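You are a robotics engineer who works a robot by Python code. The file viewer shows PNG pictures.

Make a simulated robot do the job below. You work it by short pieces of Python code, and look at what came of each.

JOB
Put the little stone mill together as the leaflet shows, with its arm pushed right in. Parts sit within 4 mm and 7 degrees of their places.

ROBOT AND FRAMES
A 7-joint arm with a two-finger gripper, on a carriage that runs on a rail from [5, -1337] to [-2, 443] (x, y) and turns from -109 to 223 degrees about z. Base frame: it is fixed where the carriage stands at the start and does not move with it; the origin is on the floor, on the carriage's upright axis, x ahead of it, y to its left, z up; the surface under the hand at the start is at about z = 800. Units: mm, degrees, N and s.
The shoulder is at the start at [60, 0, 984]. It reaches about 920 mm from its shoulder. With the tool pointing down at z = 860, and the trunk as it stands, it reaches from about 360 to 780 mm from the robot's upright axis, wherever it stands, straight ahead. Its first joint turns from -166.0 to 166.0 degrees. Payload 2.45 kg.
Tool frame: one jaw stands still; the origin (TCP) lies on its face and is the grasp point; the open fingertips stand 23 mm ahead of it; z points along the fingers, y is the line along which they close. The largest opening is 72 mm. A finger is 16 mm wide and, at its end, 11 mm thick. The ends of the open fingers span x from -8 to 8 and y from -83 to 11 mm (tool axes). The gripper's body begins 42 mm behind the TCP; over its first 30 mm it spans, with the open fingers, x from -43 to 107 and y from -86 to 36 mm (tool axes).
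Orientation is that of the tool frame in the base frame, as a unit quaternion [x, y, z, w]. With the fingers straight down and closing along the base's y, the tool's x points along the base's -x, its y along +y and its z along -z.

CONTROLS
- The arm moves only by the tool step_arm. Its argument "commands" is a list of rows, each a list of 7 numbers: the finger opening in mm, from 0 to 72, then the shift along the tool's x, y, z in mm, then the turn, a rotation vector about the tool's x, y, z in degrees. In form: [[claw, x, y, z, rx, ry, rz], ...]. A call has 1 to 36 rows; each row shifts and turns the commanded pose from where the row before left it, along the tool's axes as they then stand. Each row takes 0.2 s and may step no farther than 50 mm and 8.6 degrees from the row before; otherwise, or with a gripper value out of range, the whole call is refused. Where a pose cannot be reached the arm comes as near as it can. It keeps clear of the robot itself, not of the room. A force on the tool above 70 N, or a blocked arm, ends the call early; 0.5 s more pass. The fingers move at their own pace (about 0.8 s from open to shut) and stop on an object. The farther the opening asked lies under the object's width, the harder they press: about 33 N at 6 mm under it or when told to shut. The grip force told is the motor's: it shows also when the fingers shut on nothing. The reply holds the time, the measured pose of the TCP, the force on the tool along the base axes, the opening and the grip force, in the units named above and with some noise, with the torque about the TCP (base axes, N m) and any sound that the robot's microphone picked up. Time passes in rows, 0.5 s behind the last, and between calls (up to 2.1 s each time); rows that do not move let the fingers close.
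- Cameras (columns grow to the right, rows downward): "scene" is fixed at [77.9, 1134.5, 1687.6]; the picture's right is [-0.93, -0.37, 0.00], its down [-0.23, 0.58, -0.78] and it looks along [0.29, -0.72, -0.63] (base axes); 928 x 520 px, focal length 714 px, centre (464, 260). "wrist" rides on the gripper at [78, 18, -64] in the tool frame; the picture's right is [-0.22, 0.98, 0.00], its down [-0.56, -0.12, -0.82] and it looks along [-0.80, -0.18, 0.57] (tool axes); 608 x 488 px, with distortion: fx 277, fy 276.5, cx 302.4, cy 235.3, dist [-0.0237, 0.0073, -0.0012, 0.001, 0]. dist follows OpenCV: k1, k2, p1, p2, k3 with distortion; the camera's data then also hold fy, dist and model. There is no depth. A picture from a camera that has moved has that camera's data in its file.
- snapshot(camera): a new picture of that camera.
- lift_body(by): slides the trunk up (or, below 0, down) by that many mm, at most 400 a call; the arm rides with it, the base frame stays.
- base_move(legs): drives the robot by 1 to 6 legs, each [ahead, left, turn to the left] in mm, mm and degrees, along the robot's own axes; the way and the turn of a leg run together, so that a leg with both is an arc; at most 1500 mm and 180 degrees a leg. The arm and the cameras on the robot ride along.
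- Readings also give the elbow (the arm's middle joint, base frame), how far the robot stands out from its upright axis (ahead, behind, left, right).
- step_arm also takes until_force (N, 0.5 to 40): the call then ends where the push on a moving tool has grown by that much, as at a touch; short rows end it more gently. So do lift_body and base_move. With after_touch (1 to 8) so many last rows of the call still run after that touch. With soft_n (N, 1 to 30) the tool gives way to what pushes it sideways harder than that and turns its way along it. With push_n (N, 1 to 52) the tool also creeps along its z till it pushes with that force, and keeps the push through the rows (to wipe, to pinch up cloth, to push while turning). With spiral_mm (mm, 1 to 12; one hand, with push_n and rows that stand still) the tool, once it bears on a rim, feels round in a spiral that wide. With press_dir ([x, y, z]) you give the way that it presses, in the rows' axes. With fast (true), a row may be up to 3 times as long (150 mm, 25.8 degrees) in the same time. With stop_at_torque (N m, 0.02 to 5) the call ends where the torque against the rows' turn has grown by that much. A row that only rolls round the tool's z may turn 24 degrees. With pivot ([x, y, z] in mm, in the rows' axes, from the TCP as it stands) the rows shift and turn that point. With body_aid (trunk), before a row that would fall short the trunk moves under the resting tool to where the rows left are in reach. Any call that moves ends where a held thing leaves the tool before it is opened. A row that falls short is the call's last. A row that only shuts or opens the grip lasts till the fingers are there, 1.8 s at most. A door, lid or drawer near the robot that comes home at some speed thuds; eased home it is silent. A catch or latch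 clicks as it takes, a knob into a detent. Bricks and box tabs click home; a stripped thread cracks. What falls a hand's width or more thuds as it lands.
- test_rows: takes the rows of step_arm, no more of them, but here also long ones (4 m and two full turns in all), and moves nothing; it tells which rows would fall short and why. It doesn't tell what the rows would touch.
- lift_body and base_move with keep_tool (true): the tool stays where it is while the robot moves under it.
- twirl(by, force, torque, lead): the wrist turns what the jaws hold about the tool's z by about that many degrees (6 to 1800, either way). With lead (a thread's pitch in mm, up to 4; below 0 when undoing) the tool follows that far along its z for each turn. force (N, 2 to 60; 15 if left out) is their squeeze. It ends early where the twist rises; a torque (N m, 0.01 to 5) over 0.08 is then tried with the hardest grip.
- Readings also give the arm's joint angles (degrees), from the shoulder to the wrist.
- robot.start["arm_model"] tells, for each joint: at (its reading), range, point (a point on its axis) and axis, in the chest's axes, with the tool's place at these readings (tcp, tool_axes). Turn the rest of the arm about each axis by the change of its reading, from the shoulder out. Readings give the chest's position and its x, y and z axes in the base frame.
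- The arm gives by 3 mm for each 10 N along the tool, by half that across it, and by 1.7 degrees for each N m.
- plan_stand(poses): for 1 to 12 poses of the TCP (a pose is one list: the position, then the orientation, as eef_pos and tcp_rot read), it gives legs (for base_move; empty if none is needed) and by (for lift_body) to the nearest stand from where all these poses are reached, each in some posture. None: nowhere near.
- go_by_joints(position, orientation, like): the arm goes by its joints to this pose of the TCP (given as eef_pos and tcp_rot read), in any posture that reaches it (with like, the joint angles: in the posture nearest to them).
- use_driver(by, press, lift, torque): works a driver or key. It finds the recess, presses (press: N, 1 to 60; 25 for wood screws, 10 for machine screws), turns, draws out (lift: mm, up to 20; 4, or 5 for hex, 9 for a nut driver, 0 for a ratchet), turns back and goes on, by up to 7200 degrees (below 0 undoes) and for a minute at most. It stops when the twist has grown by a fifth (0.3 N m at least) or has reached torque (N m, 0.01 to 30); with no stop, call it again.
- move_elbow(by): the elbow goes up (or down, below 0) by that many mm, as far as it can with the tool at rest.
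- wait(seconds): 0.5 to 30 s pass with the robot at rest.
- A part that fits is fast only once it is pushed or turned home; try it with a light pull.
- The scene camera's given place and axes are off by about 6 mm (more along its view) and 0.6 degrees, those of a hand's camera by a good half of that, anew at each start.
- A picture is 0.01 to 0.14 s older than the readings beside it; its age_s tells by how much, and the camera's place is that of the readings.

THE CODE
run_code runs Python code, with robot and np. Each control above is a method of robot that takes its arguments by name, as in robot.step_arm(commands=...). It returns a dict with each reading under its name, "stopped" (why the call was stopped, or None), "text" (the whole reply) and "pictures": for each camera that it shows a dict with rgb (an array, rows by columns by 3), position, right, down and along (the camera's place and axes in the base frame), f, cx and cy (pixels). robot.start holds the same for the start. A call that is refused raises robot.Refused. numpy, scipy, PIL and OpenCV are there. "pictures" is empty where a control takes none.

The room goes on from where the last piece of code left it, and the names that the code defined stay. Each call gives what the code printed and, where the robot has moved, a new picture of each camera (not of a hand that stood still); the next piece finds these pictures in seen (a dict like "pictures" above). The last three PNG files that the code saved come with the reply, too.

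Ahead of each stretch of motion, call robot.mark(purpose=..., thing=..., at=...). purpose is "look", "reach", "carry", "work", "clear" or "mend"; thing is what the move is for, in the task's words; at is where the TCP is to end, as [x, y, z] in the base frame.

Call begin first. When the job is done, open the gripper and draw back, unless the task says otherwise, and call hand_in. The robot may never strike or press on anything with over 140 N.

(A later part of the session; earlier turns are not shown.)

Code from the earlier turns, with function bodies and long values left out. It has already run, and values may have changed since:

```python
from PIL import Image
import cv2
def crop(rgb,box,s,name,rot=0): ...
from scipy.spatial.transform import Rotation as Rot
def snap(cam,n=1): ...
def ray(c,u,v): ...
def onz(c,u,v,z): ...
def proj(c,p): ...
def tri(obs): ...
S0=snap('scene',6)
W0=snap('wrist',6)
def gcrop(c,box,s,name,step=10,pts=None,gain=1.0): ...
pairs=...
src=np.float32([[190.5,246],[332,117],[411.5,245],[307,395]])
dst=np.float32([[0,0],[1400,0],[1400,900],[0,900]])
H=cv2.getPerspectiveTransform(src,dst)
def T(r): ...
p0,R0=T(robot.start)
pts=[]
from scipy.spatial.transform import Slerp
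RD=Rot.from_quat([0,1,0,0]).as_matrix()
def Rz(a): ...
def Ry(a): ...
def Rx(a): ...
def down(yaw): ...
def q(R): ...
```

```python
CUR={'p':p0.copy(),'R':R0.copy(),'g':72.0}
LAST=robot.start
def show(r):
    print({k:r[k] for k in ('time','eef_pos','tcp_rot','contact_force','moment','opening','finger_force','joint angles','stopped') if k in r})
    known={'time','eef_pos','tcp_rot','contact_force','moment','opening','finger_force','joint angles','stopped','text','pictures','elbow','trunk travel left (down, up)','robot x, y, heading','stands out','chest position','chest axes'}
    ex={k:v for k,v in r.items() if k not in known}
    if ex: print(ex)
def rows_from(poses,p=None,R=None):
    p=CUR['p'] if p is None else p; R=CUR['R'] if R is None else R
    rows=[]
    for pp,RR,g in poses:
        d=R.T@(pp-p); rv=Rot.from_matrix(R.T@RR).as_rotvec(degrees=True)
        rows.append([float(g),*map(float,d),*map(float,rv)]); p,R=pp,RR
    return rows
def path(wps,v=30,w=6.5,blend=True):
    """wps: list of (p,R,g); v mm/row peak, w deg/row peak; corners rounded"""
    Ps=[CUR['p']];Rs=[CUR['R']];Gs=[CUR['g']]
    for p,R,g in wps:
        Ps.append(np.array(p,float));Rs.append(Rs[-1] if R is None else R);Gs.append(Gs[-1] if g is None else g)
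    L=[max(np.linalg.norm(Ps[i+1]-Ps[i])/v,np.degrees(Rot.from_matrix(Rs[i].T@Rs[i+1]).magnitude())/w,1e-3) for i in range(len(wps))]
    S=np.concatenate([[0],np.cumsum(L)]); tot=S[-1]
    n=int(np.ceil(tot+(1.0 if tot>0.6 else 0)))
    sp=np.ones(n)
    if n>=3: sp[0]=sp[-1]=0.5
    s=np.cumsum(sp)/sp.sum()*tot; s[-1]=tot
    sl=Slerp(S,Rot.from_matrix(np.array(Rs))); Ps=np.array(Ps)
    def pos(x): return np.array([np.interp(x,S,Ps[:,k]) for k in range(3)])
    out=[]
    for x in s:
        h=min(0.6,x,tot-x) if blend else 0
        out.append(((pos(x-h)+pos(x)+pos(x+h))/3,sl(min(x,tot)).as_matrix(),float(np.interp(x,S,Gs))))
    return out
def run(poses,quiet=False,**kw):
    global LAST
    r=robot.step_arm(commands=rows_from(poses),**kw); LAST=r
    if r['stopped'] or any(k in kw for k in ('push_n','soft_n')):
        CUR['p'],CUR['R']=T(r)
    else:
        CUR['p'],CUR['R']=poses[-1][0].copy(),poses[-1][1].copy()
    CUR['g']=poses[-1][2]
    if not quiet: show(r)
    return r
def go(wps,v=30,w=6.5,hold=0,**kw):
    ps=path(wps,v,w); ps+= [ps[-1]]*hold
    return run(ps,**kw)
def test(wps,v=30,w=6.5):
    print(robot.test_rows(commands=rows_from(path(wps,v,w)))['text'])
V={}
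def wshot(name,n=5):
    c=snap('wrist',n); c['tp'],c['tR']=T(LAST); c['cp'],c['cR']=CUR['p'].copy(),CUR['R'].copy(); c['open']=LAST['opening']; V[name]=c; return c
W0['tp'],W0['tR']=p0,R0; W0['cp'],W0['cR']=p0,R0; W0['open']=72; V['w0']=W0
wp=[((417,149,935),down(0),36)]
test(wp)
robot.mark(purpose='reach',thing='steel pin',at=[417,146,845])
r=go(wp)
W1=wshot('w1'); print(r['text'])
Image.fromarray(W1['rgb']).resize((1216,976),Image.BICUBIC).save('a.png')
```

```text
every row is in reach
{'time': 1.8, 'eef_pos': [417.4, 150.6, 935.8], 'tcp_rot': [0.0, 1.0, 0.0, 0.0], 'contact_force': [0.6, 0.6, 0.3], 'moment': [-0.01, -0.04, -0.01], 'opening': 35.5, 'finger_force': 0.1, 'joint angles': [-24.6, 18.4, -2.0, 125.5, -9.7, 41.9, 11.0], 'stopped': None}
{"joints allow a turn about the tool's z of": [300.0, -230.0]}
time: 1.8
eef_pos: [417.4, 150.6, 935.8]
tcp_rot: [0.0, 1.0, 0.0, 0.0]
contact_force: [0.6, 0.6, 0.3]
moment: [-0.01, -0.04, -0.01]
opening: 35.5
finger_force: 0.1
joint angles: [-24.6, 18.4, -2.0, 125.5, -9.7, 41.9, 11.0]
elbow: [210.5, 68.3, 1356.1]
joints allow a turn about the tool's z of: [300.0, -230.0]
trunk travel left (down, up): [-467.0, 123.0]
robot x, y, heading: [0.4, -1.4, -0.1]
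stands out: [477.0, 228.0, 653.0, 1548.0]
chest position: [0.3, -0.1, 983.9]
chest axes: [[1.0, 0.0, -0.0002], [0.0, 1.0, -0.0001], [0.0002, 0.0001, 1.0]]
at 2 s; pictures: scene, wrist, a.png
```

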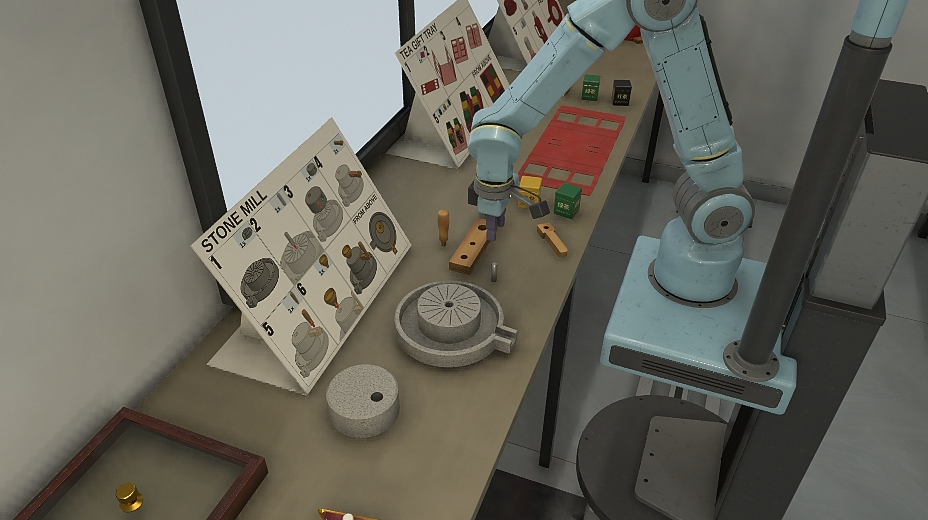

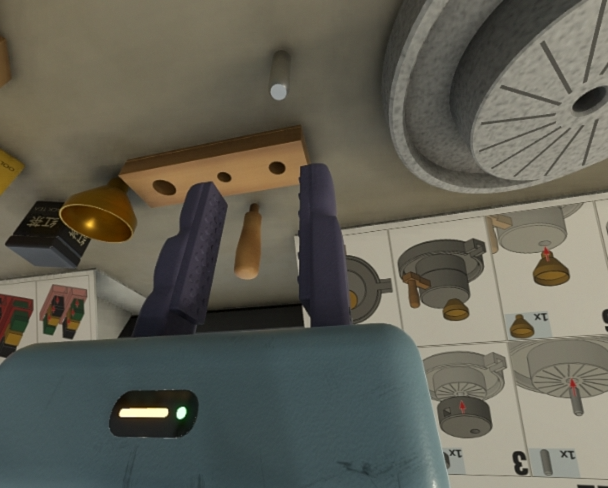

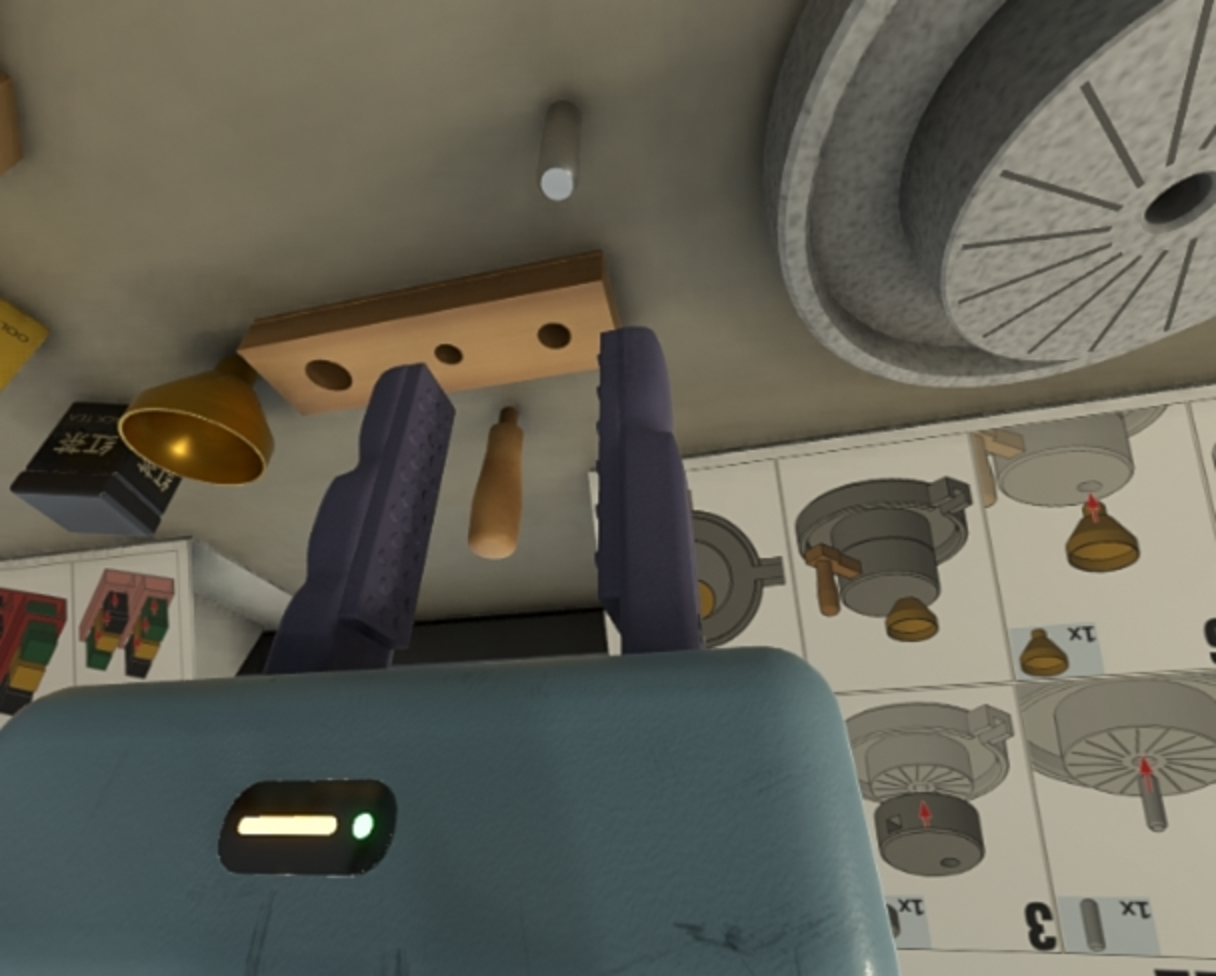

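```python
for c in (W0,W1,seen['wrist']):
    print(c['position'],np.round(c['right'],4).tolist(),np.round(c['along'],4).tolist())
gcrop(W1,(240,30,330,200),7,'a.png',10,gain=1.5)
gcrop(W1,(50,140,280,290),6,'b.png',10,gain=1.5)
gcrop(W1,(460,20,608,190),7,'c.png',10,gain=1.2)
```

```text
[ 320.3   79.5 1135.8] [0.217, 0.9762, 0.0014] [0.8002, -0.1771, -0.573]
[ 339.   168.5 1000.6] [0.2182, 0.9759, 0.0003] [0.8, -0.1787, -0.5728]
[ 339.   168.5 1000.6] [0.2182, 0.9759, 0.0003] [0.8, -0.1787, -0.5728]
at 2 s; pictures: a.png, b.png, c.png
```

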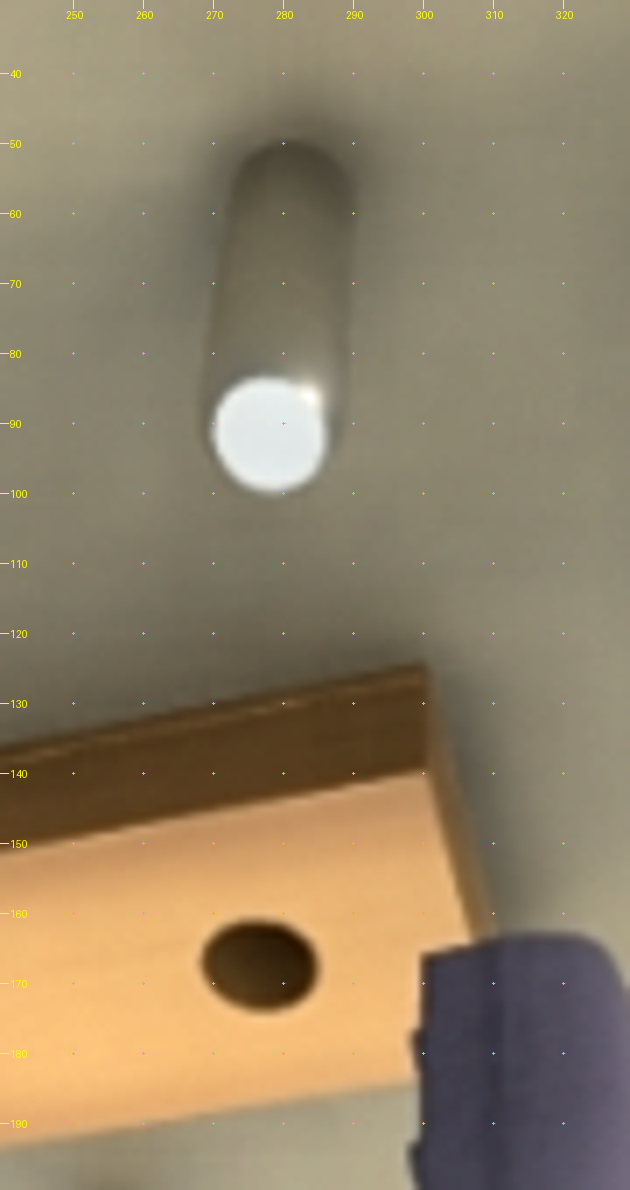

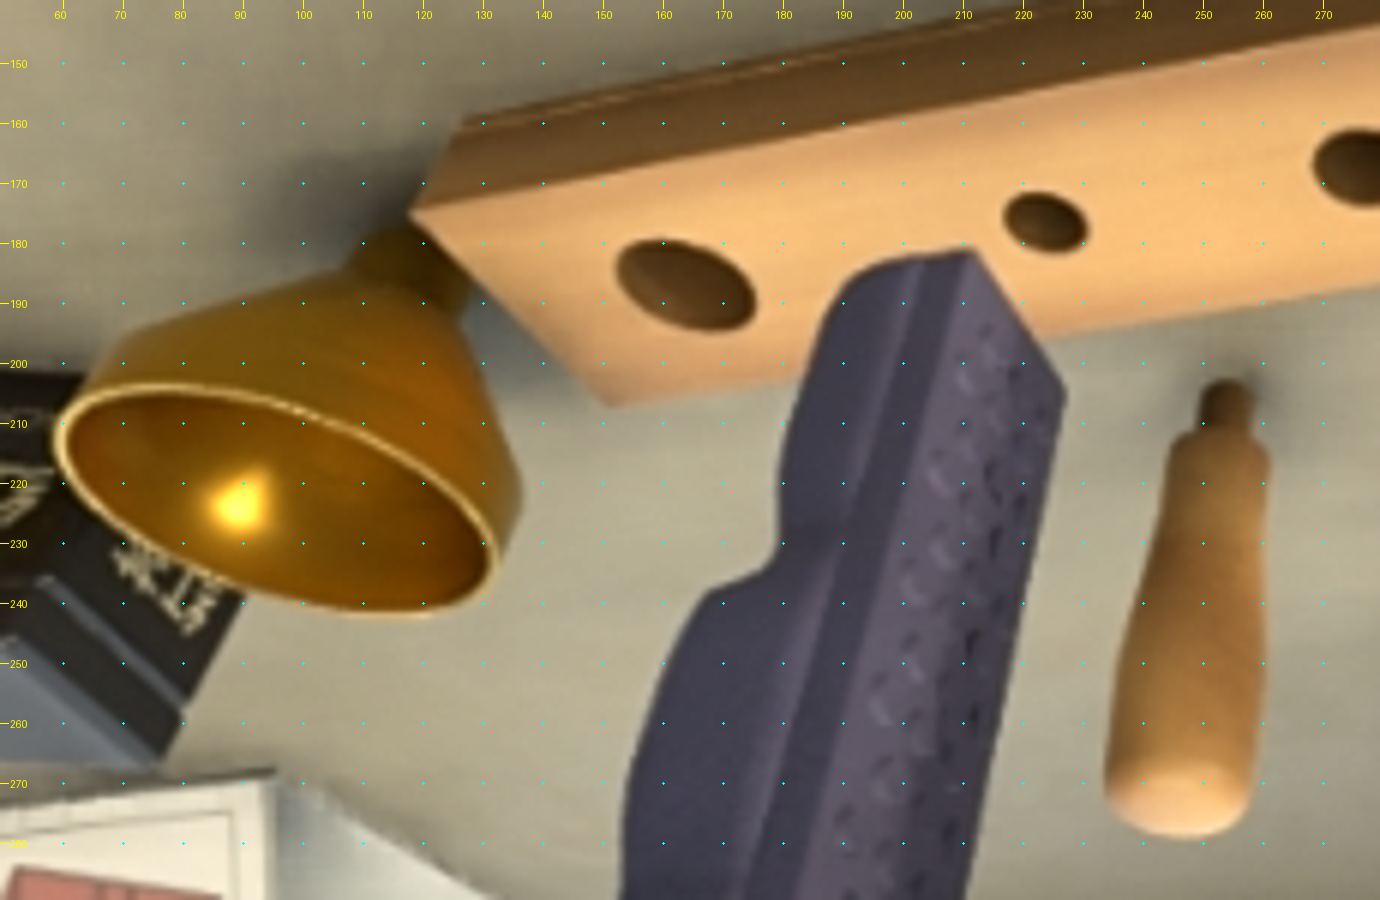

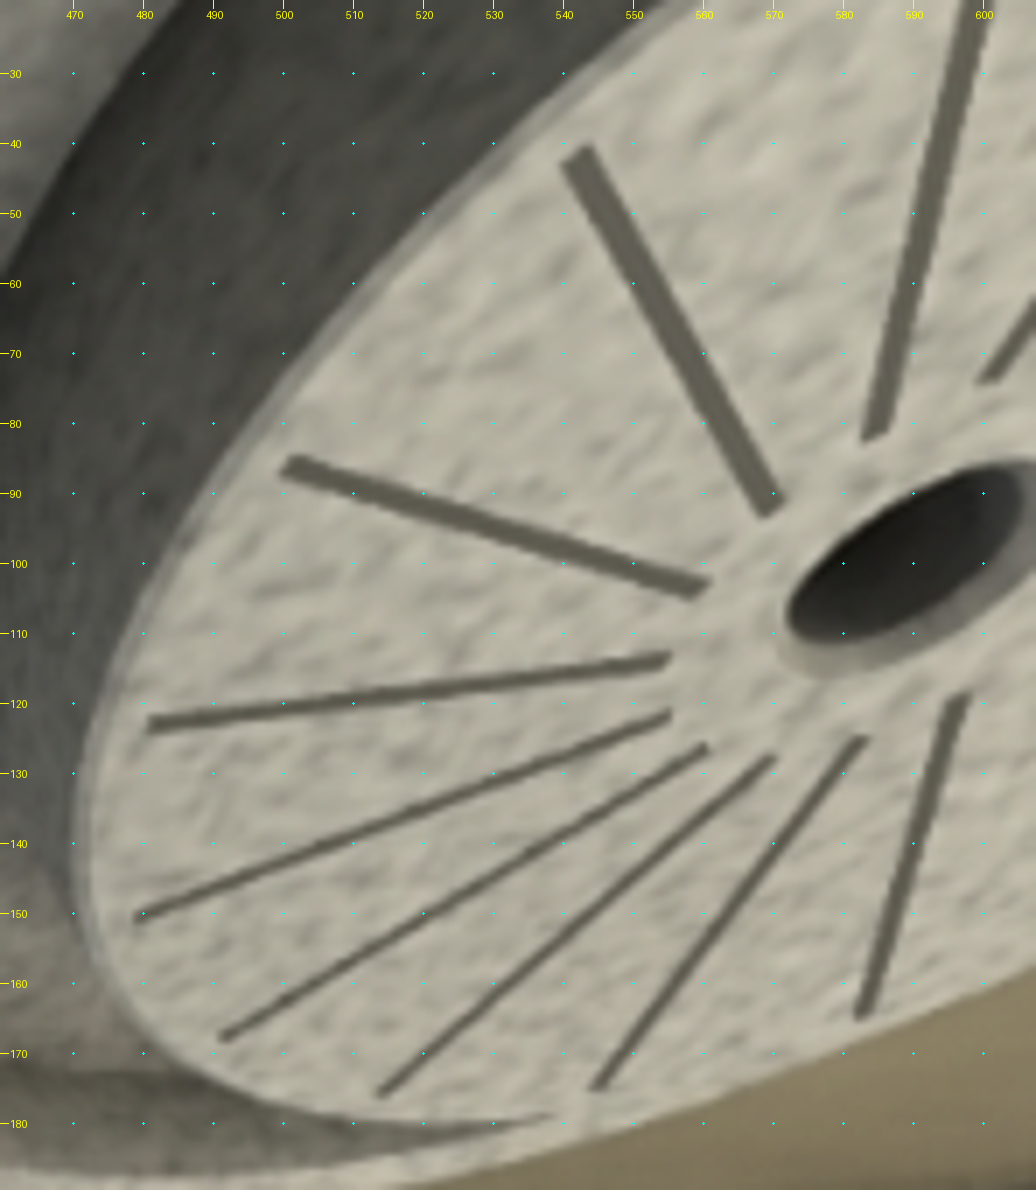

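```python
from scipy.optimize import least_squares
def cR(c):
    M=np.stack([c['right'],c['down'],c['along']],1); U,_,Vt=np.linalg.svd(M); return U@Vt
NR=Rot.from_matrix(np.array([RD.T@cR(W0),RD.T@cR(W1)])).mean().as_matrix(); NP=np.array([78.,18,-64])
V['s']=S0
OBS={}
def ob(view,**kw):
    for k,uv in kw.items(): OBS.setdefault(k,{})[view]=uv
ob('s',rb=(482,227.2),rm=(472.1,243),r3=(463.6,256.4),c1=(469.8,266.4),c2=(448.6,261.4),c3=(496.7,221.8),pin=(494,263.6),hole=(448.5,303.8),c1b=(469.5,274.4))
ob('w0',rb=(274.3,103.8),rm=(323.2,93.5),r3=(365.2,84.6),c1=(388.8,59),c2=(387.8,99),c3=(243.5,91.2),pin=(393.2,9.6),c1b=(385.5,50.7),c4=(256.3,125),
   g1=(528,28.6),g2=(524.5,52.4),g3=(530.5,68.6),g4=(545.3,76.3),g5=(567.3,75.3),g6=(594.2,65.6),i0=(581.5,11.4),i1=(577.3,20),i2=(577.6,26.4),i3=(580.4,30.8),i4=(587,31.7),i5=(595.2,29.3),i6=(605,24))
ob('w1',rb=(163.8,187),rm=(223.8,176.5),r3=(276.7,167.5),c1=(300.6,139.4),c3=(117.4,175.2),pin=(278.1,91.6),c1b=(300.5,124),c4=(151.2,207.3),
   g1=(480.6,123.1),g2=(478.8,150.7),g3=(491,168),g4=(513.6,176.2),g5=(544.6,175.3),g6=(582.6,165),i0=(560,103.8),i1=(555.2,113.4),i2=(555.3,121.4),i3=(560.6,126.1),i4=(570.1,127.5),i5=(582.6,124.7),i6=(596.7,118.6))
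# finger pad tip corners: (opening or None for fixed, sign x, uv)
FOBS=[(72,1,(135.5,193.5)),(72,-1,(157,215.5)),(35.7,1,(211.7,180.7)),(35.7,-1,(227.5,204.5)),(None,1,(299.5,165.8))]
def mk(c,d,e=None):
    R=cR(c); p=np.array(c['position'],float)
    if e is not None: p=p+e[:3]; R=Rot.from_rotvec(np.radians(e[3:])).as_matrix()@R
    tR=R@NR.T; tp=p-tR@NP
    p2=p+R@d[:3]; R2=R@Rot.from_rotvec(np.radians(d[3:])).as_matrix()
    o=dict(c); o.update(position=p2,right=R2[:,0],down=R2[:,1],along=R2[:,2],TP=tp,TR=tR); return o
def toolcam(d):
    o=dict(W0); R2=NR@Rot.from_rotvec(np.radians(d[3:])).as_matrix()
    o.update(position=NP+NR@d[:3],right=R2[:,0],down=R2[:,1],along=R2[:,2]); return o
PLANES=[['rb','rm','r3','c1','c2','c3','c4'],['g%d'%i for i in range(16)]+['i%d'%i for i in range(16)]+['hole']]
def ba(verbose=True):
    global C,X,DW,DS,FP,TC
    names=[k for k in OBS if len(OBS[k])>=2]
    views=sorted({v for k in names for v in OBS[k] if v!='s'})
    X0=np.array([tri([(V[v],*uv) for v,uv in OBS[k].items()])[0] for k in names])
    x0=np.concatenate([np.zeros(12),[7.5,0.5,23],np.zeros(6*len(views)),X0.ravel()])
    def un(x):
        dw,ds,fp=x[:6],x[6:12],x[12:15]; E=x[15:15+6*len(views)].reshape(-1,6); Xs=dict(zip(names,x[15+6*len(views):].reshape(-1,3)))
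        cs={v:mk(V[v],dw,E[i]) for i,v in enumerate(views)}; cs['s']=mk(V['s'],ds)
        return dw,ds,fp,E,Xs,cs
    byv={v:[k for k in names if v in OBS[k]] for v in views+['s']}
    def res(x):
        dw,ds,fp,E,Xs,cs=un(x); r=[]
        for v,ks in byv.items():
            r.append(((proj(cs[v],[Xs[k] for k in ks])-np.array([OBS[k][v] for k in ks]))/0.35).ravel())
        tc=toolcam(dw)
        for o,sx,uv in FOBS:
            r.append((proj(tc,[sx*fp[0],fp[1] if o is None else -o-fp[1],fp[2]])[0]-uv)/0.6)
        for pl in PLANES:
            z=np.array([Xs[k][2] for k in pl if k in Xs]); 
            if len(z): r.append((z-z.mean())/0.15)
        r+= [dw/[3,3,3,.35,.35,.35],ds/[6,6,9,.6,.6,.6],(fp-[7.5,0.5,23])/[1,.6,.4],(E/[.4,.4,.4,.07,.07,.07]).ravel()]
        return np.concatenate(r)
    s=least_squares(res,x0,loss='soft_l1',f_scale=2.0)
    DW,DS,FP,E,X,C=un(s.x); TC=toolcam(DW)
    sd=np.sqrt(np.diag(np.linalg.inv(s.jac.T@s.jac)))
    print('cost',round(s.cost,1),len(s.fun)-len(s.x),'DW',DW,'sd',sd[:6],'\nDS',DS,'FP',FP,'cam in tool',TC['position'])
    if verbose:
        for i,v in enumerate(views): print(v,'E',E[i],'TP',C[v]['TP'],'read',V[v]['tp'],'cmd',V[v]['cp'])
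        for k in names: print(k,X[k],{v:np.round(proj(C[v],X[k])[0]-uv,1).tolist() for v,uv in OBS[k].items()})
        for o,sx,uv in FOBS: print(proj(TC,[sx*FP[0],FP[1] if o is None else -o-FP[1],FP[2]])[0]-uv)
ba()
```

```text
cost 11.5 66 DW [-1.24 -2.59  2.13  0.1   0.43 -0.28] sd [0.47 0.58 1.   0.21 0.23 0.15] 
DS [-3.49 -1.52 -0.81  0.15  0.28  0.24] FP [ 7.6   0.63 22.95] cam in tool [ 78.01  16.73 -60.65]
w0 E [-0.05  0.03 -0.01 -0.02  0.01  0.03] TP [ 398.26   61.64 1071.77] read [ 397.5   60.2 1072. ] cmd [ 397.5   60.2 1072. ]
w1 E [ 0.03 -0.03  0.01  0.02 -0.01 -0.02] TP [417.03 150.38 936.62] read [417.4 150.6 935.8] cmd [417. 149. 935.]
rb [484.95  10.04 821.58] {'s': [0.2, 0.1], 'w0': [-0.1, 0.0], 'w1': [0.1, 0.0]}
rm [484.83  67.77 821.57] {'s': [0.1, 0.1], 'w0': [0.0, 0.0], 'w1': [-0.0, 0.1]}
r3 [484.72 114.58 821.59] {'s': [0.1, 0.1], 'w0': [0.0, 0.2], 'w1': [-0.0, -0.1]}
c1 [462.83 139.27 821.57] {'s': [-0.2, 0.1], 'w0': [0.2, -0.3], 'w1': [-0.2, 0.2]}
c2 [506.46 139.6  821.58] {'s': [-0.0, 0.0], 'w0': [-0.0, -0.0]}
c3 [463.52 -19.86 821.61] {'s': [0.1, -0.1], 'w0': [-0.2, 0.3], 'w1': [0.2, -0.4]}
pin [414.62 137.17 842.27] {'s': [-0.2, -0.3], 'w0': [-0.0, 0.1], 'w1': [0.0, -0.2]}
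c1b [462.98 139.22 801.59] {'s': [-0.0, 0.1], 'w0': [0.0, -0.1], 'w1': [-0.0, 0.1]}
c4 [506.88 -19.32 821.55] {'w0': [0.4, 0.0], 'w1': [-0.3, 0.1]}
g1 [443.28 242.67 863.53] {'w0': [0.1, -0.3], 'w1': [-0.1, 0.2]}
g2 [462.43 247.2  863.57] {'w0': [-0.3, 0.0], 'w1': [0.2, -0.1]}
g3 [478.43 258.68 863.56] {'w0': [-0.1, -0.0], 'w1': [0.0, 0.0]}
g4 [488.95 275.5  863.57] {'w0': [-0.0, 0.1], 'w1': [0.0, -0.1]}
g5 [492.23 295.16 863.58] {'w0': [-0.2, 0.2], 'w1': [0.2, -0.2]}
g6 [487.67 314.45 863.57] {'w0': [-0.2, 0.1], 'w1': [0.1, -0.1]}
i0 [439.6  278.93 863.57] {'w0': [-0.0, 0.1], 'w1': [0.0, -0.1]}
i1 [445.16 279.26 863.53] {'w0': [0.4, -0.2], 'w1': [-0.2, 0.2]}
i2 [450.24 281.79 863.56] {'w0': [-0.1, 0.0], 'w1': [0.1, -0.0]}
i3 [454.14 286.09 863.54] {'w0': [0.2, -0.2], 'w1': [-0.1, 0.1]}
i4 [456.1  291.7  863.56] {'w0': [-0.0, 0.0], 'w1': [0.0, -0.0]}
i5 [455.6  297.37 863.55] {'w0': [0.1, -0.0], 'w1': [-0.1, 0.0]}
i6 [453.06 302.63 863.55] {'w0': [-0.1, -0.1], 'w1': [0.0, 0.1]}
[-0.03  0.19]
[ 0.19 -0.23]
[ 0.01 -0.08]
[-0.13  0.12]
[-0.04 -0.03]
at 2 s; pictures: none, as the robot has not moved
```

```python
CUR['p']=np.array([417.3,150.4,936.1])
r=go([((414.6,146,871),None,30)],v=25)
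W2=wshot('w2')
def circ(c,r,n=48,R=np.eye(3)):
    a=np.linspace(0,2*np.pi,n,endpoint=False); return np.array(c)+r*np.stack([np.cos(a),np.sin(a),0*a],1)@R.T
c=mk(W2,DW); print(c['TP'])
pts=np.vstack([circ(X['pin'],4.8,16),circ(X['pin']-[0,0,40],6,16),list(X.values())])
gcrop(W2,(200,70,350,230),7,'a.png',10,proj(c,pts),gain=1.5)
gcrop(W2,(440,100,608,300),6,'b.png',10,proj(c,pts),gain=1.2)
```

```text
{'time': 3.1, 'eef_pos': [413.3, 145.6, 868.8], 'tcp_rot': [0.0, 1.0, 0.001, 0.001], 'contact_force': [0.7, 0.3, -0.3], 'moment': [0.0, 0.0, 0.01], 'opening': 30.6, 'finger_force': 0.0, 'joint angles': [-23.7, 26.4, -1.5, 129.4, -5.4, 27.9, 13.6], 'stopped': None}
{"joints allow a turn about the tool's z of": [300.0, -240.0]}
[414.48 146.31 870.44]
at 3 s; pictures: scene, wrist, a.png, b.png
```

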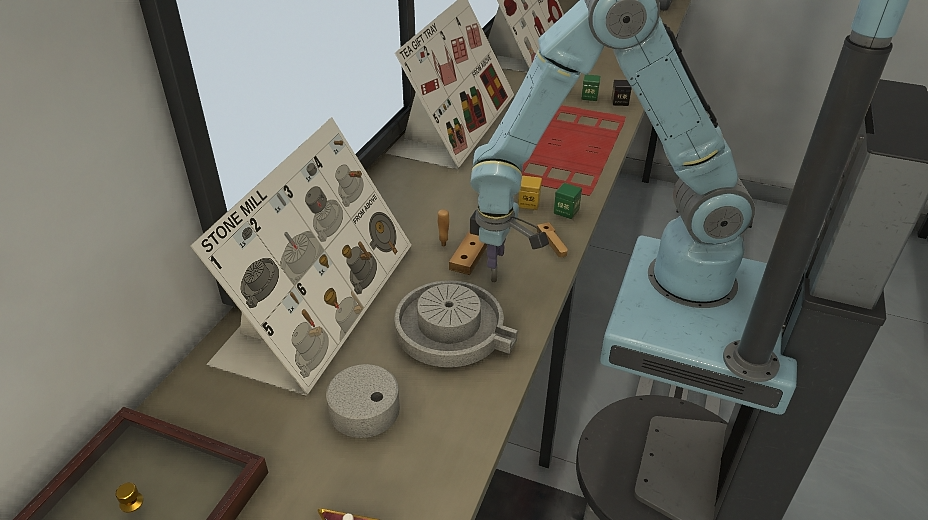

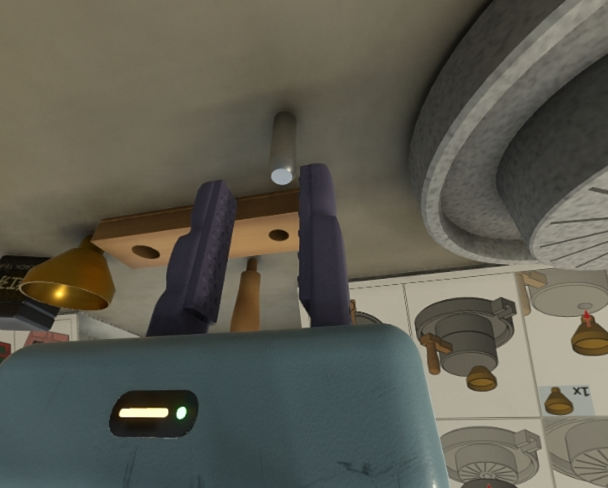

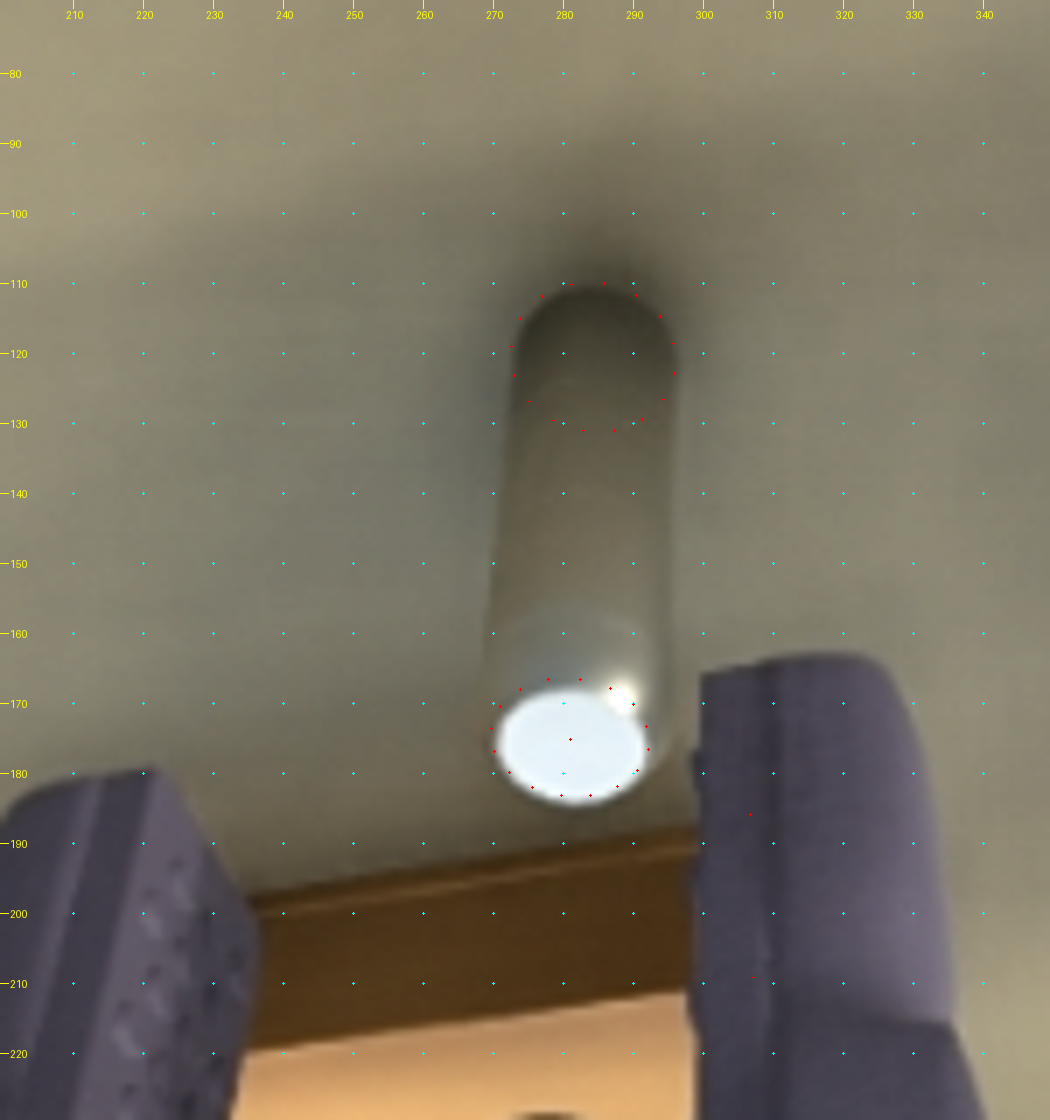

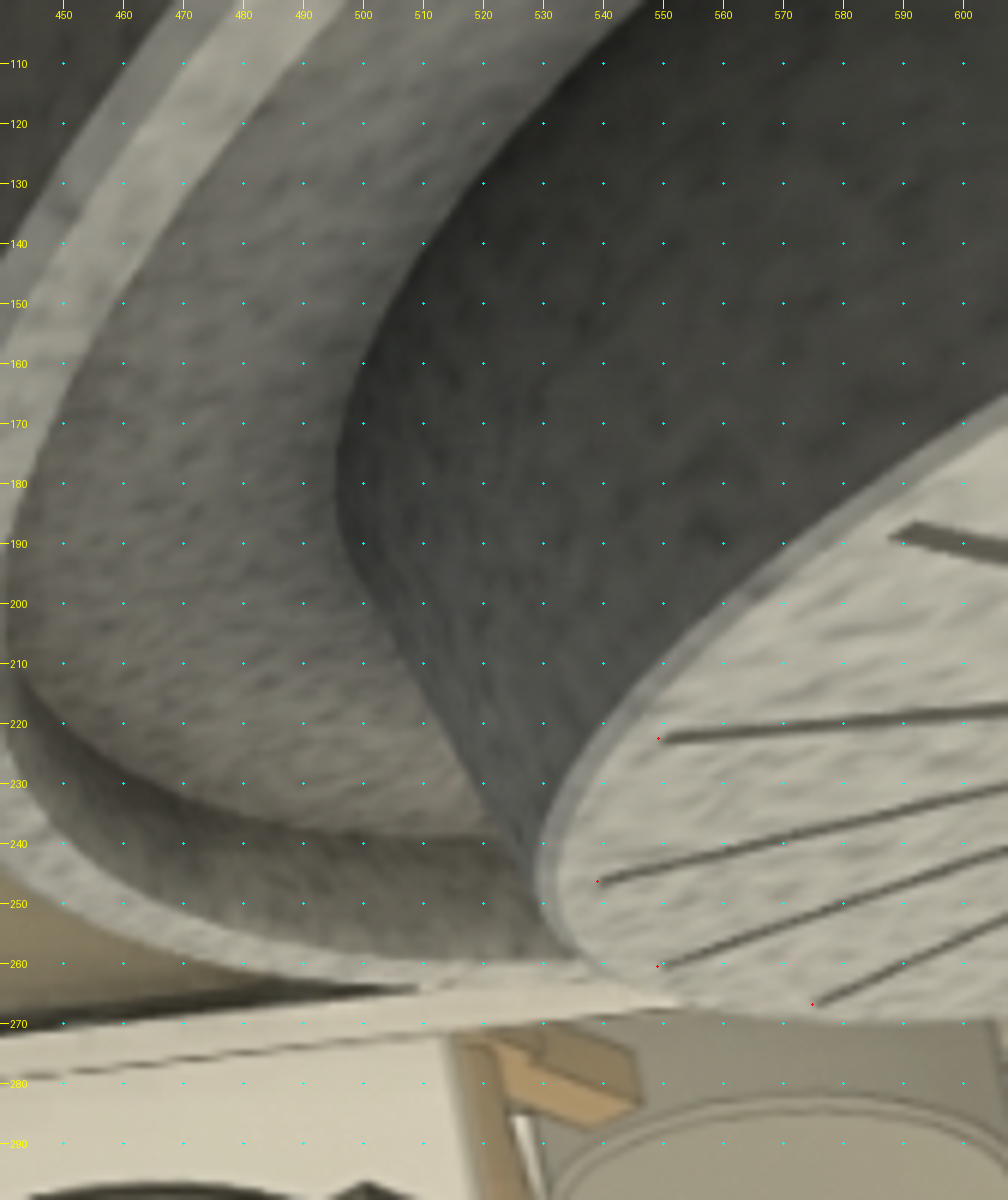

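```python
ob('w2',pin=(281.3,176.2),g1=(549.5,222.5),g2=(539.3,246.5),g3=(549.5,260.6),g4=(575.4,267))
def blob(c,uv,rad,dark=True):
    g=c['rgb'].astype(float).mean(2); u,v=int(round(uv[0])),int(round(uv[1]))
    w=g[v-rad:v+rad+1,u-rad:u+rad+1]; w=cv2.resize(w,None,fx=6,fy=6,interpolation=cv2.INTER_CUBIC)
    t,m=cv2.threshold(np.clip(w,0,255).astype(np.uint8),0,1,cv2.THRESH_OTSU+(cv2.THRESH_BINARY_INV if dark else cv2.THRESH_BINARY))
    n,l,st,ce=cv2.connectedComponentsWithStats(m); k=l[w.shape[0]//2,w.shape[1]//2]
    return ((ce[k][0]+.5)/6-.5+u-rad,(ce[k][1]+.5)/6-.5+v-rad)
ba(False)
def fitcenter():
    G=np.array([X[k][:2] for k in X if k[0]=='g' and k[1:].isdigit()]); I=np.array([X[k][:2] for k in X if k[0]=='i' and k[1:].isdigit()])
    gi=np.array([int(k[1:]) for k in X if k[0]=='g' and k[1:].isdigit()]); ii=np.array([int(k[1:]) for k in X if k[0]=='i' and k[1:].isdigit()])
    def f(x):
        a=np.radians(x[4]+22.5*gi); b=np.radians(x[5]+22.5*ii)
        return np.concatenate([(x[:2]+x[2]*np.stack([np.cos(a),np.sin(a)],1)-G).ravel(),(x[:2]+x[3]*np.stack([np.cos(b),np.sin(b)],1)-I).ravel()])
    s=least_squares(f,[441,293,50,14,-110,-100]); print(s.x,np.abs(s.fun).max()); return np.array([*s.x[:2],X['g1'][2]])
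MC=fitcenter(); print(MC,X['pin'],C['w2']['TP'])
off=C['w2']['TP']-CUR['p']; CUR['p']=CUR['p']+off*0.7
tp=X['pin']+[0,6.4,8]
r=go([(tp,None,24)],v=12)
r=run([(CUR['p'],CUR['R'],0)])
W3=wshot('w3')
gcrop(W3,(230,120,360,250),7,'a.png',10,gain=1.8)
```

```text
cost 12.3 76 DW [-1.23 -2.6   2.15  0.09  0.42 -0.27] sd [0.44 0.53 0.99 0.17 0.21 0.14] 
DS [-3.44 -2.07 -0.63  0.14  0.28  0.22] FP [ 7.6   0.63 22.95] cam in tool [ 78.    16.74 -60.63]
[ 441.66  293.77   50.94   14.77 -110.6   -97.33] 0.16812990127527883
[441.66 293.77 863.3 ] [414.59 137.23 842.77] [414.4  146.22 870.35]
{'time': 4.1, 'eef_pos': [413.8, 144.2, 848.4], 'tcp_rot': [0.0, 1.0, 0.001, 0.001], 'contact_force': [0.3, 0.2, 0.0], 'moment': [-0.01, 0.01, 0.0], 'opening': 26.0, 'finger_force': 0.0, 'joint angles': [-23.2, 29.0, -1.3, 130.2, -4.2, 23.9, 14.3], 'stopped': None}
{"joints allow a turn about the tool's z of": [300.0, -240.0]}
{'time': 4.8, 'eef_pos': [413.9, 144.2, 848.3], 'tcp_rot': [0.0, 1.0, 0.0, 0.001], 'contact_force': [-0.6, 0.4, -1.2], 'moment': [0.0, 0.0, 0.03], 'opening': 10.6, 'finger_force': 32.9, 'joint angles': [-23.2, 29.1, -1.3, 130.2, -4.2, 23.9, 14.3], 'stopped': None}
{'mean force': [-0.15, 0.02, -0.08], "joints allow a turn about the tool's z of": [300.0, -240.0]}
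at 5 s; pictures: scene, wrist, a.png
```

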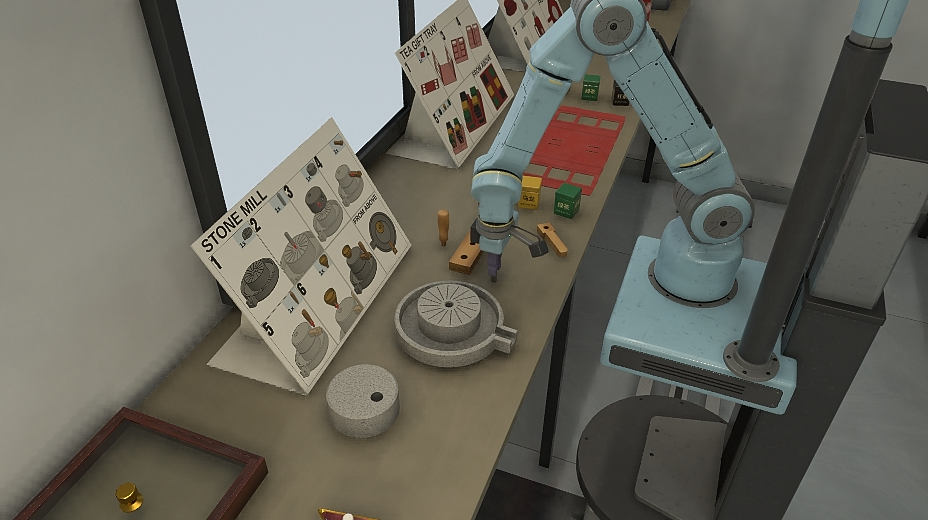

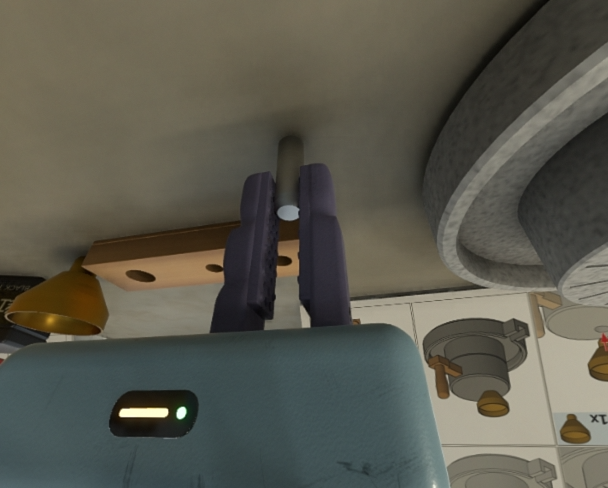

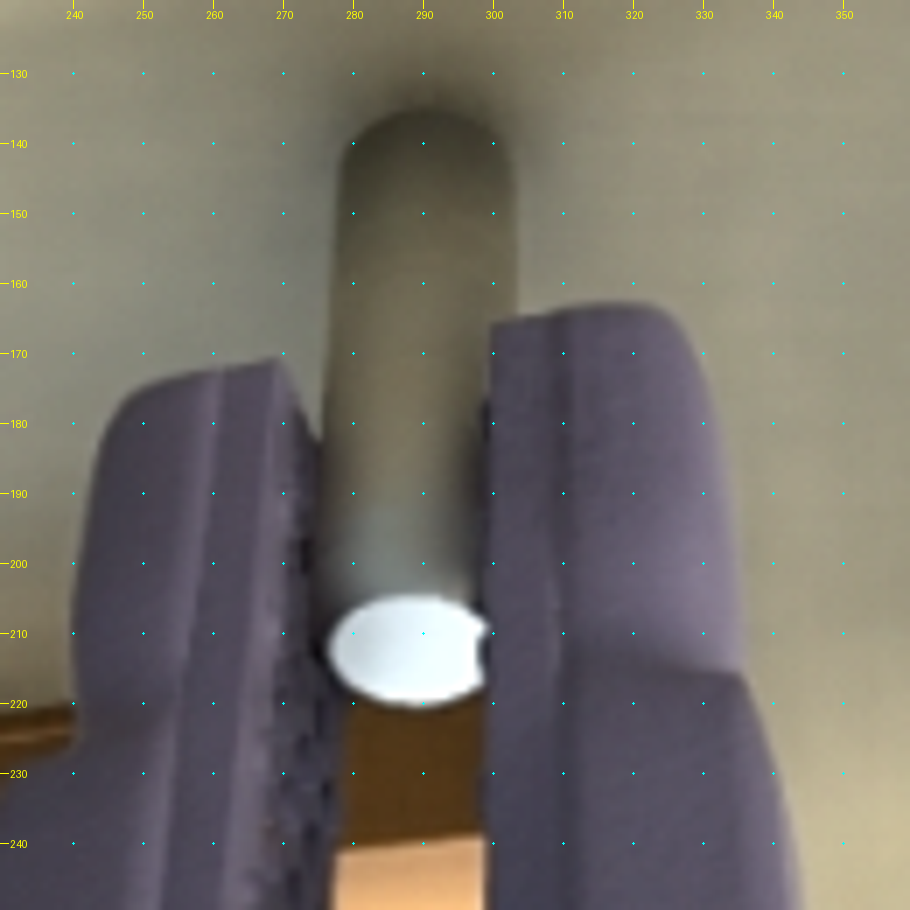

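```python
c=mk(W3,DW); print(c['TP'],CUR['p'])
pt=onz(TC,288.8,212.4,c['TP'][2]-X['pin'][2]); print('pin top in tool',pt)
PIN_T=pt
tgt=MC-RD@np.array([pt[0],pt[1],0])
robot.mark(purpose='carry',thing='steel pin',at=[tgt[0],tgt[1],891])
r=go([(CUR['p']+[2,10,55],None,0),(CUR['p']+[10,60,88],None,0),((tgt[0],tgt[1],926),None,0)],v=30)
W4=wshot('w4'); c=mk(W4,DW); print(c['TP'],CUR['p'])
pts=np.vstack([proj(c,np.vstack([circ(MC,8,24),list(X.values())])),proj(TC,circ(pt+[0,0,39],6,16))])
gcrop(W4,(160,30,420,230),5,'a.png',10,pts,gain=1.2)
```

```text
[412.86 143.21 848.89] [414.59 143.63 850.77]
pin top in tool [ 0.65 -4.93  6.12]
{'time': 7.1, 'eef_pos': [441.6, 298.5, 923.7], 'tcp_rot': [0.0, 1.0, 0.0, 0.001], 'contact_force': [-0.3, -0.5, -0.4], 'moment': [0.0, 0.01, 0.0], 'opening': 10.6, 'finger_force': 32.8, 'joint angles': [-38.9, 29.8, -1.0, 107.3, -12.4, 49.7, 24.4], 'stopped': None}
{"joints allow a turn about the tool's z of": [270.0, -230.0]}
[439.58 298.09 924.27] [442.32 298.7  926.  ]
at 7 s; pictures: scene, wrist, a.png
```

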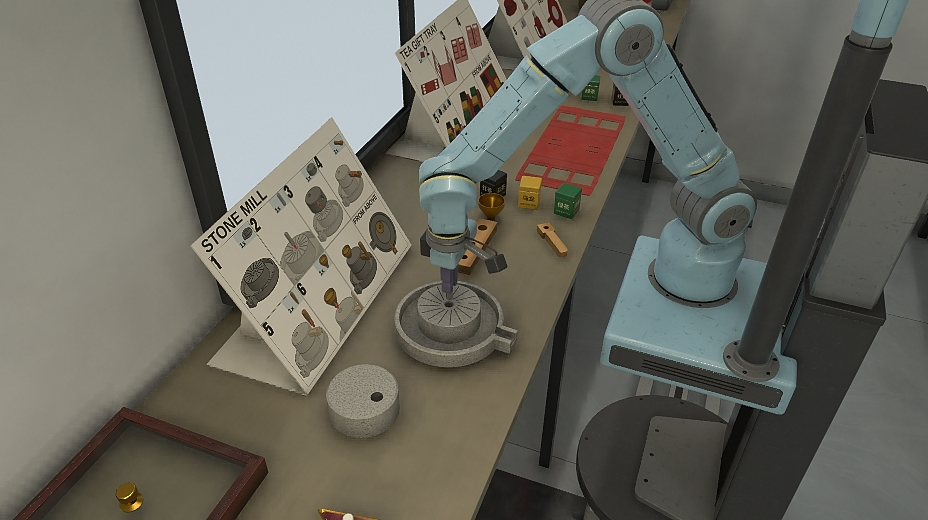

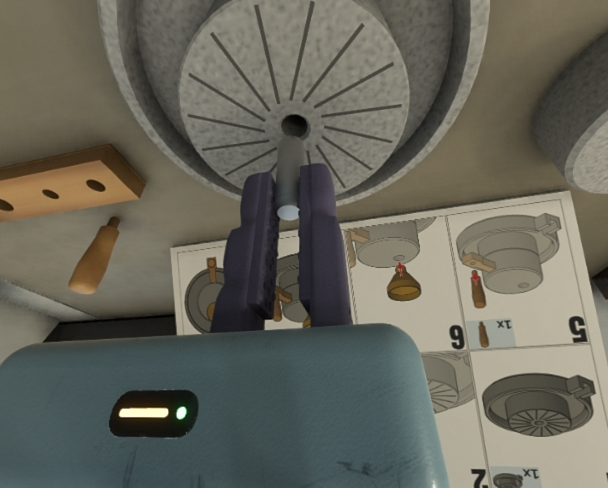

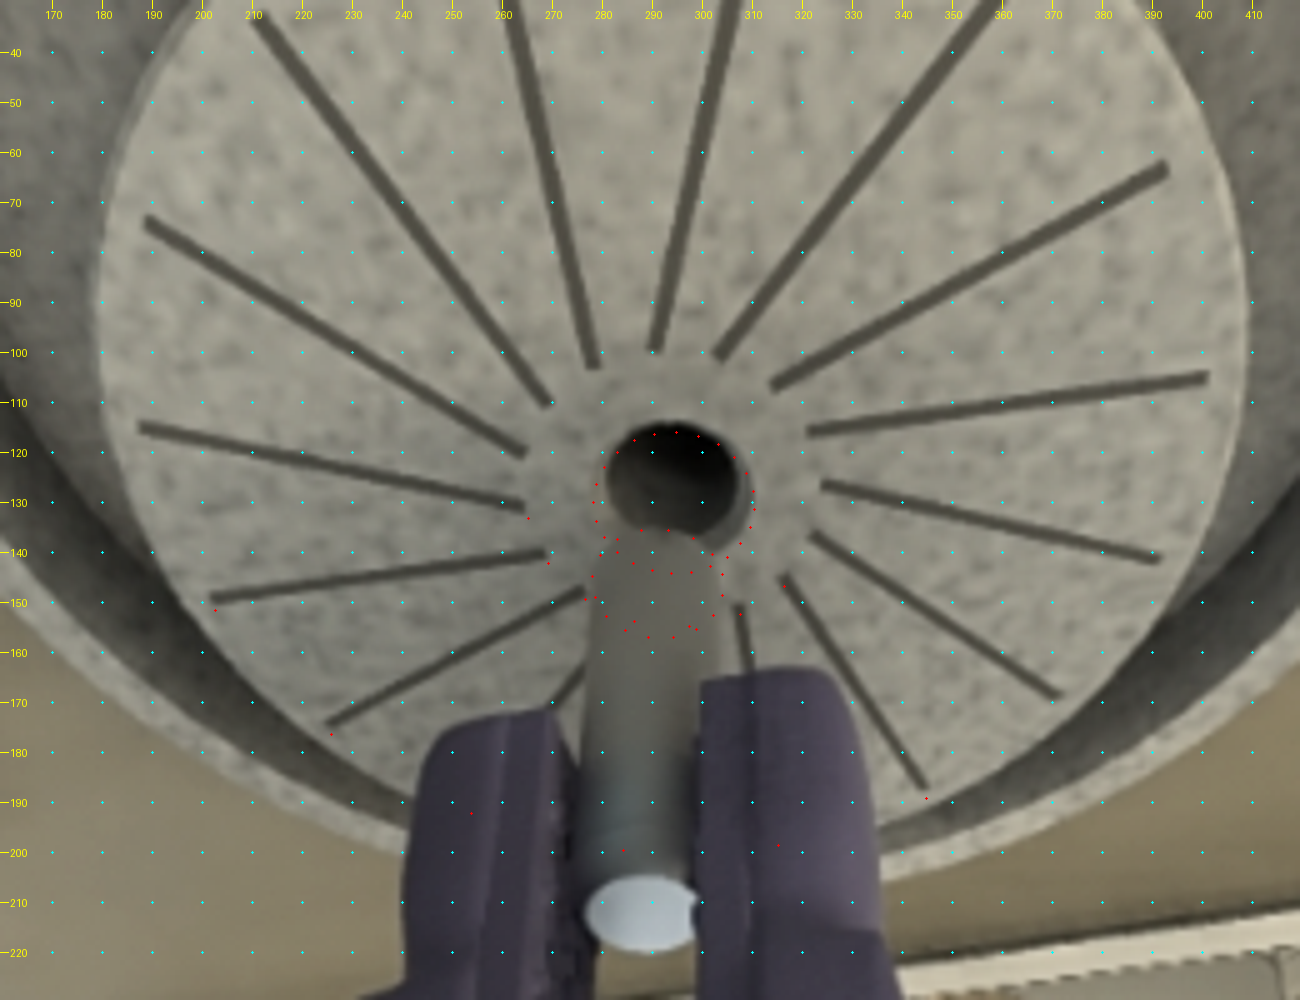

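```python
G4=dict(g0=(187.3,114.8),g1=(201.5,149.3),g2=(225,174.7),g6=(344.7,187.3),g7=(371.5,169),g8=(391.6,141.6),g9=(401.2,104.8),g10=(393,63),g15=(188.5,73.6),
 i0=(264.6,131),i1=(268.6,140),i2=(276.6,147.5),i5=(307.2,150.3),i6=(316,144.6),i7=(321.7,136.2),i8=(323.8,126.2),i9=(321,116),i10=(313.8,107),i11=(303,101.3),i12=(290.4,100),i13=(278.4,103.4),i14=(269,110.7),i15=(264.5,120.5))
ob('w4',**G4); ob('w4',r3=blob(W4,(95.5,185),13),rm=blob(W4,(50,194),12))
ob('w2',r3=blob(W2,(278,235),13),rb=blob(W2,(146,252),17))
ob('w1',g0=(500.2,85.8),g15=(541.7,41.4),i15=(570.2,92.3),i14=(584.2,82)); ob('w2',g0=(589.5,187.6))
FOBS.append((10.6,1,(269,170.6)))
import inspect
def ba(verbose=True,sig=0.8):
    global C,X,DW,DS,FP,TC
    names=[k for k in OBS if len(OBS[k])>=2]
    views=sorted({v for k in names for v in OBS[k] if v!='s'})
    X0=np.array([tri([(V[v],*uv) for v,uv in OBS[k].items()])[0] for k in names])
    x0=np.concatenate([np.zeros(12),[7.5,0.5,23],np.zeros(6*len(views)),X0.ravel()])
    def un(x):
        dw,ds,fp=x[:6],x[6:12],x[12:15]; E=x[15:15+6*len(views)].reshape(-1,6); Xs=dict(zip(names,x[15+6*len(views):].reshape(-1,3)))
        cs={v:mk(V[v],dw,E[i]) for i,v in enumerate(views)}; cs['s']=mk(V['s'],ds)
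        return dw,ds,fp,E,Xs,cs
    byv={v:[k for k in names if v in OBS[k]] for v in views+['s']}
    def res(x):
        dw,ds,fp,E,Xs,cs=un(x); r=[]
        for v,ks in byv.items():
            r.append(((proj(cs[v],[Xs[k] for k in ks])-np.array([OBS[k][v] for k in ks]))/0.3).ravel())
            if v!='s': r.append((cs[v]['TP']-V[v]['tp'])/0.9)
        tc=toolcam(dw)
        for o,sx,uv in FOBS:
            r.append((proj(tc,[sx*fp[0],fp[1] if o is None else -o-fp[1],fp[2]])[0]-uv)/0.6)
        for pl in PLANES:
            z=np.array([Xs[k][2] for k in pl if k in Xs]); 
            if len(z): r.append((z-z.mean())/0.15)
        r+= [dw/[3,3,3,.35,.35,.35],ds/[6,6,9,.6,.6,.6],(fp-[7.5,0.5,23])/[1,.6,.4],(E/[sig,sig,sig,.08,.08,.08]).ravel()]
        return np.concatenate(r)
    s=least_squares(res,x0,loss='soft_l1',f_scale=2.0)
    DW,DS,FP,E,X,C=un(s.x); TC=toolcam(DW)
    sd=np.sqrt(np.diag(np.linalg.inv(s.jac.T@s.jac)))
    print('cost',round(s.cost,1),len(s.fun)-len(s.x),'DW',DW,'sd',sd[:6],'\nDS',DS,'FP',FP,'cam in tool',TC['position'])
    for i,v in enumerate(views): print(v,'E',E[i],'TP',C[v]['TP'],'read',V[v]['tp'],'cmd',V[v]['cp'])
    for k in names:
        e={v:np.round(proj(C[v],X[k])[0]-uv,1).tolist() for v,uv in OBS[k].items()}
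        if verbose or np.abs(list(e.values())).max()>0.8: print(k,X[k],e)
ba(False); MC=fitcenter(); print(MC,X['pin'],X['c1b'])
c=C['w4']; print('hole in tool',c['TR'].T@(MC-c['TP']))
for z in (6,7,8):
    pt=onz(TC,288.8,212.4,z); print(pt)
    P_=proj(TC,np.vstack([circ(pt+[0,0,38.5],6,200),circ(pt+[0,0,40],4.6,200)])); print(P_[:,1].min(),P_[:,0].min(),P_[:,0].max())
gcrop(W4,(265,105,320,165),16,'a.png',5,gain=1.8)
```

```text
cost 22.8 124 DW [-1.13 -2.61  1.41  0.04  0.46 -0.28] sd [0.33 0.48 0.73 0.14 0.16 0.12] 
DS [-4.18 -1.83 -3.43  0.13  0.32  0.17] FP [ 7.68  0.8  22.96] cam in tool [ 78.58  16.98 -61.05]
w0 E [-0.38 -0.37  0.04 -0.02  0.02  0.03] TP [ 397.92   61.23 1071.82] read [ 397.5   60.2 1072. ] cmd [ 397.5   60.2 1072. ]
w1 E [-0.13 -0.17 -0.3   0.01  0.01  0.  ] TP [416.85 150.26 936.31] read [417.4 150.6 935.8] cmd [417. 149. 935.]
w2 E [-0.27 -0.27 -0.67 -0.02  0.   -0.02] TP [414.2  145.99 869.77] read [413.3 145.6 868.8] cmd [414.6 146.  871. ]
w4 E [ 1.    0.19 -0.31  0.02 -0.01  0.01] TP [440.59 298.31 923.97] read [441.6 298.5 923.7] cmd [442.32 298.7  926.  ]
[ 441.26  294.28   51.08   14.79 -110.57  -97.14] 0.13939747254198664
[441.26 294.28 863.01] [414.16 137.22 842.42] [462.8  139.31 801.32]
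hole in tool [-0.59 -4.05 60.96]
[ 0.71 -4.77  6.  ]
136.33338858331382 277.95994746186784 304.19088169914045
[-0.45 -5.09  7.  ]
137.29196982066094 278.09138896426 304.00384272280746
[-1.61 -5.42  8.  ]
138.22672268731395 278.2196841121301 303.82128995888206
at 7 s; pictures: a.png
```

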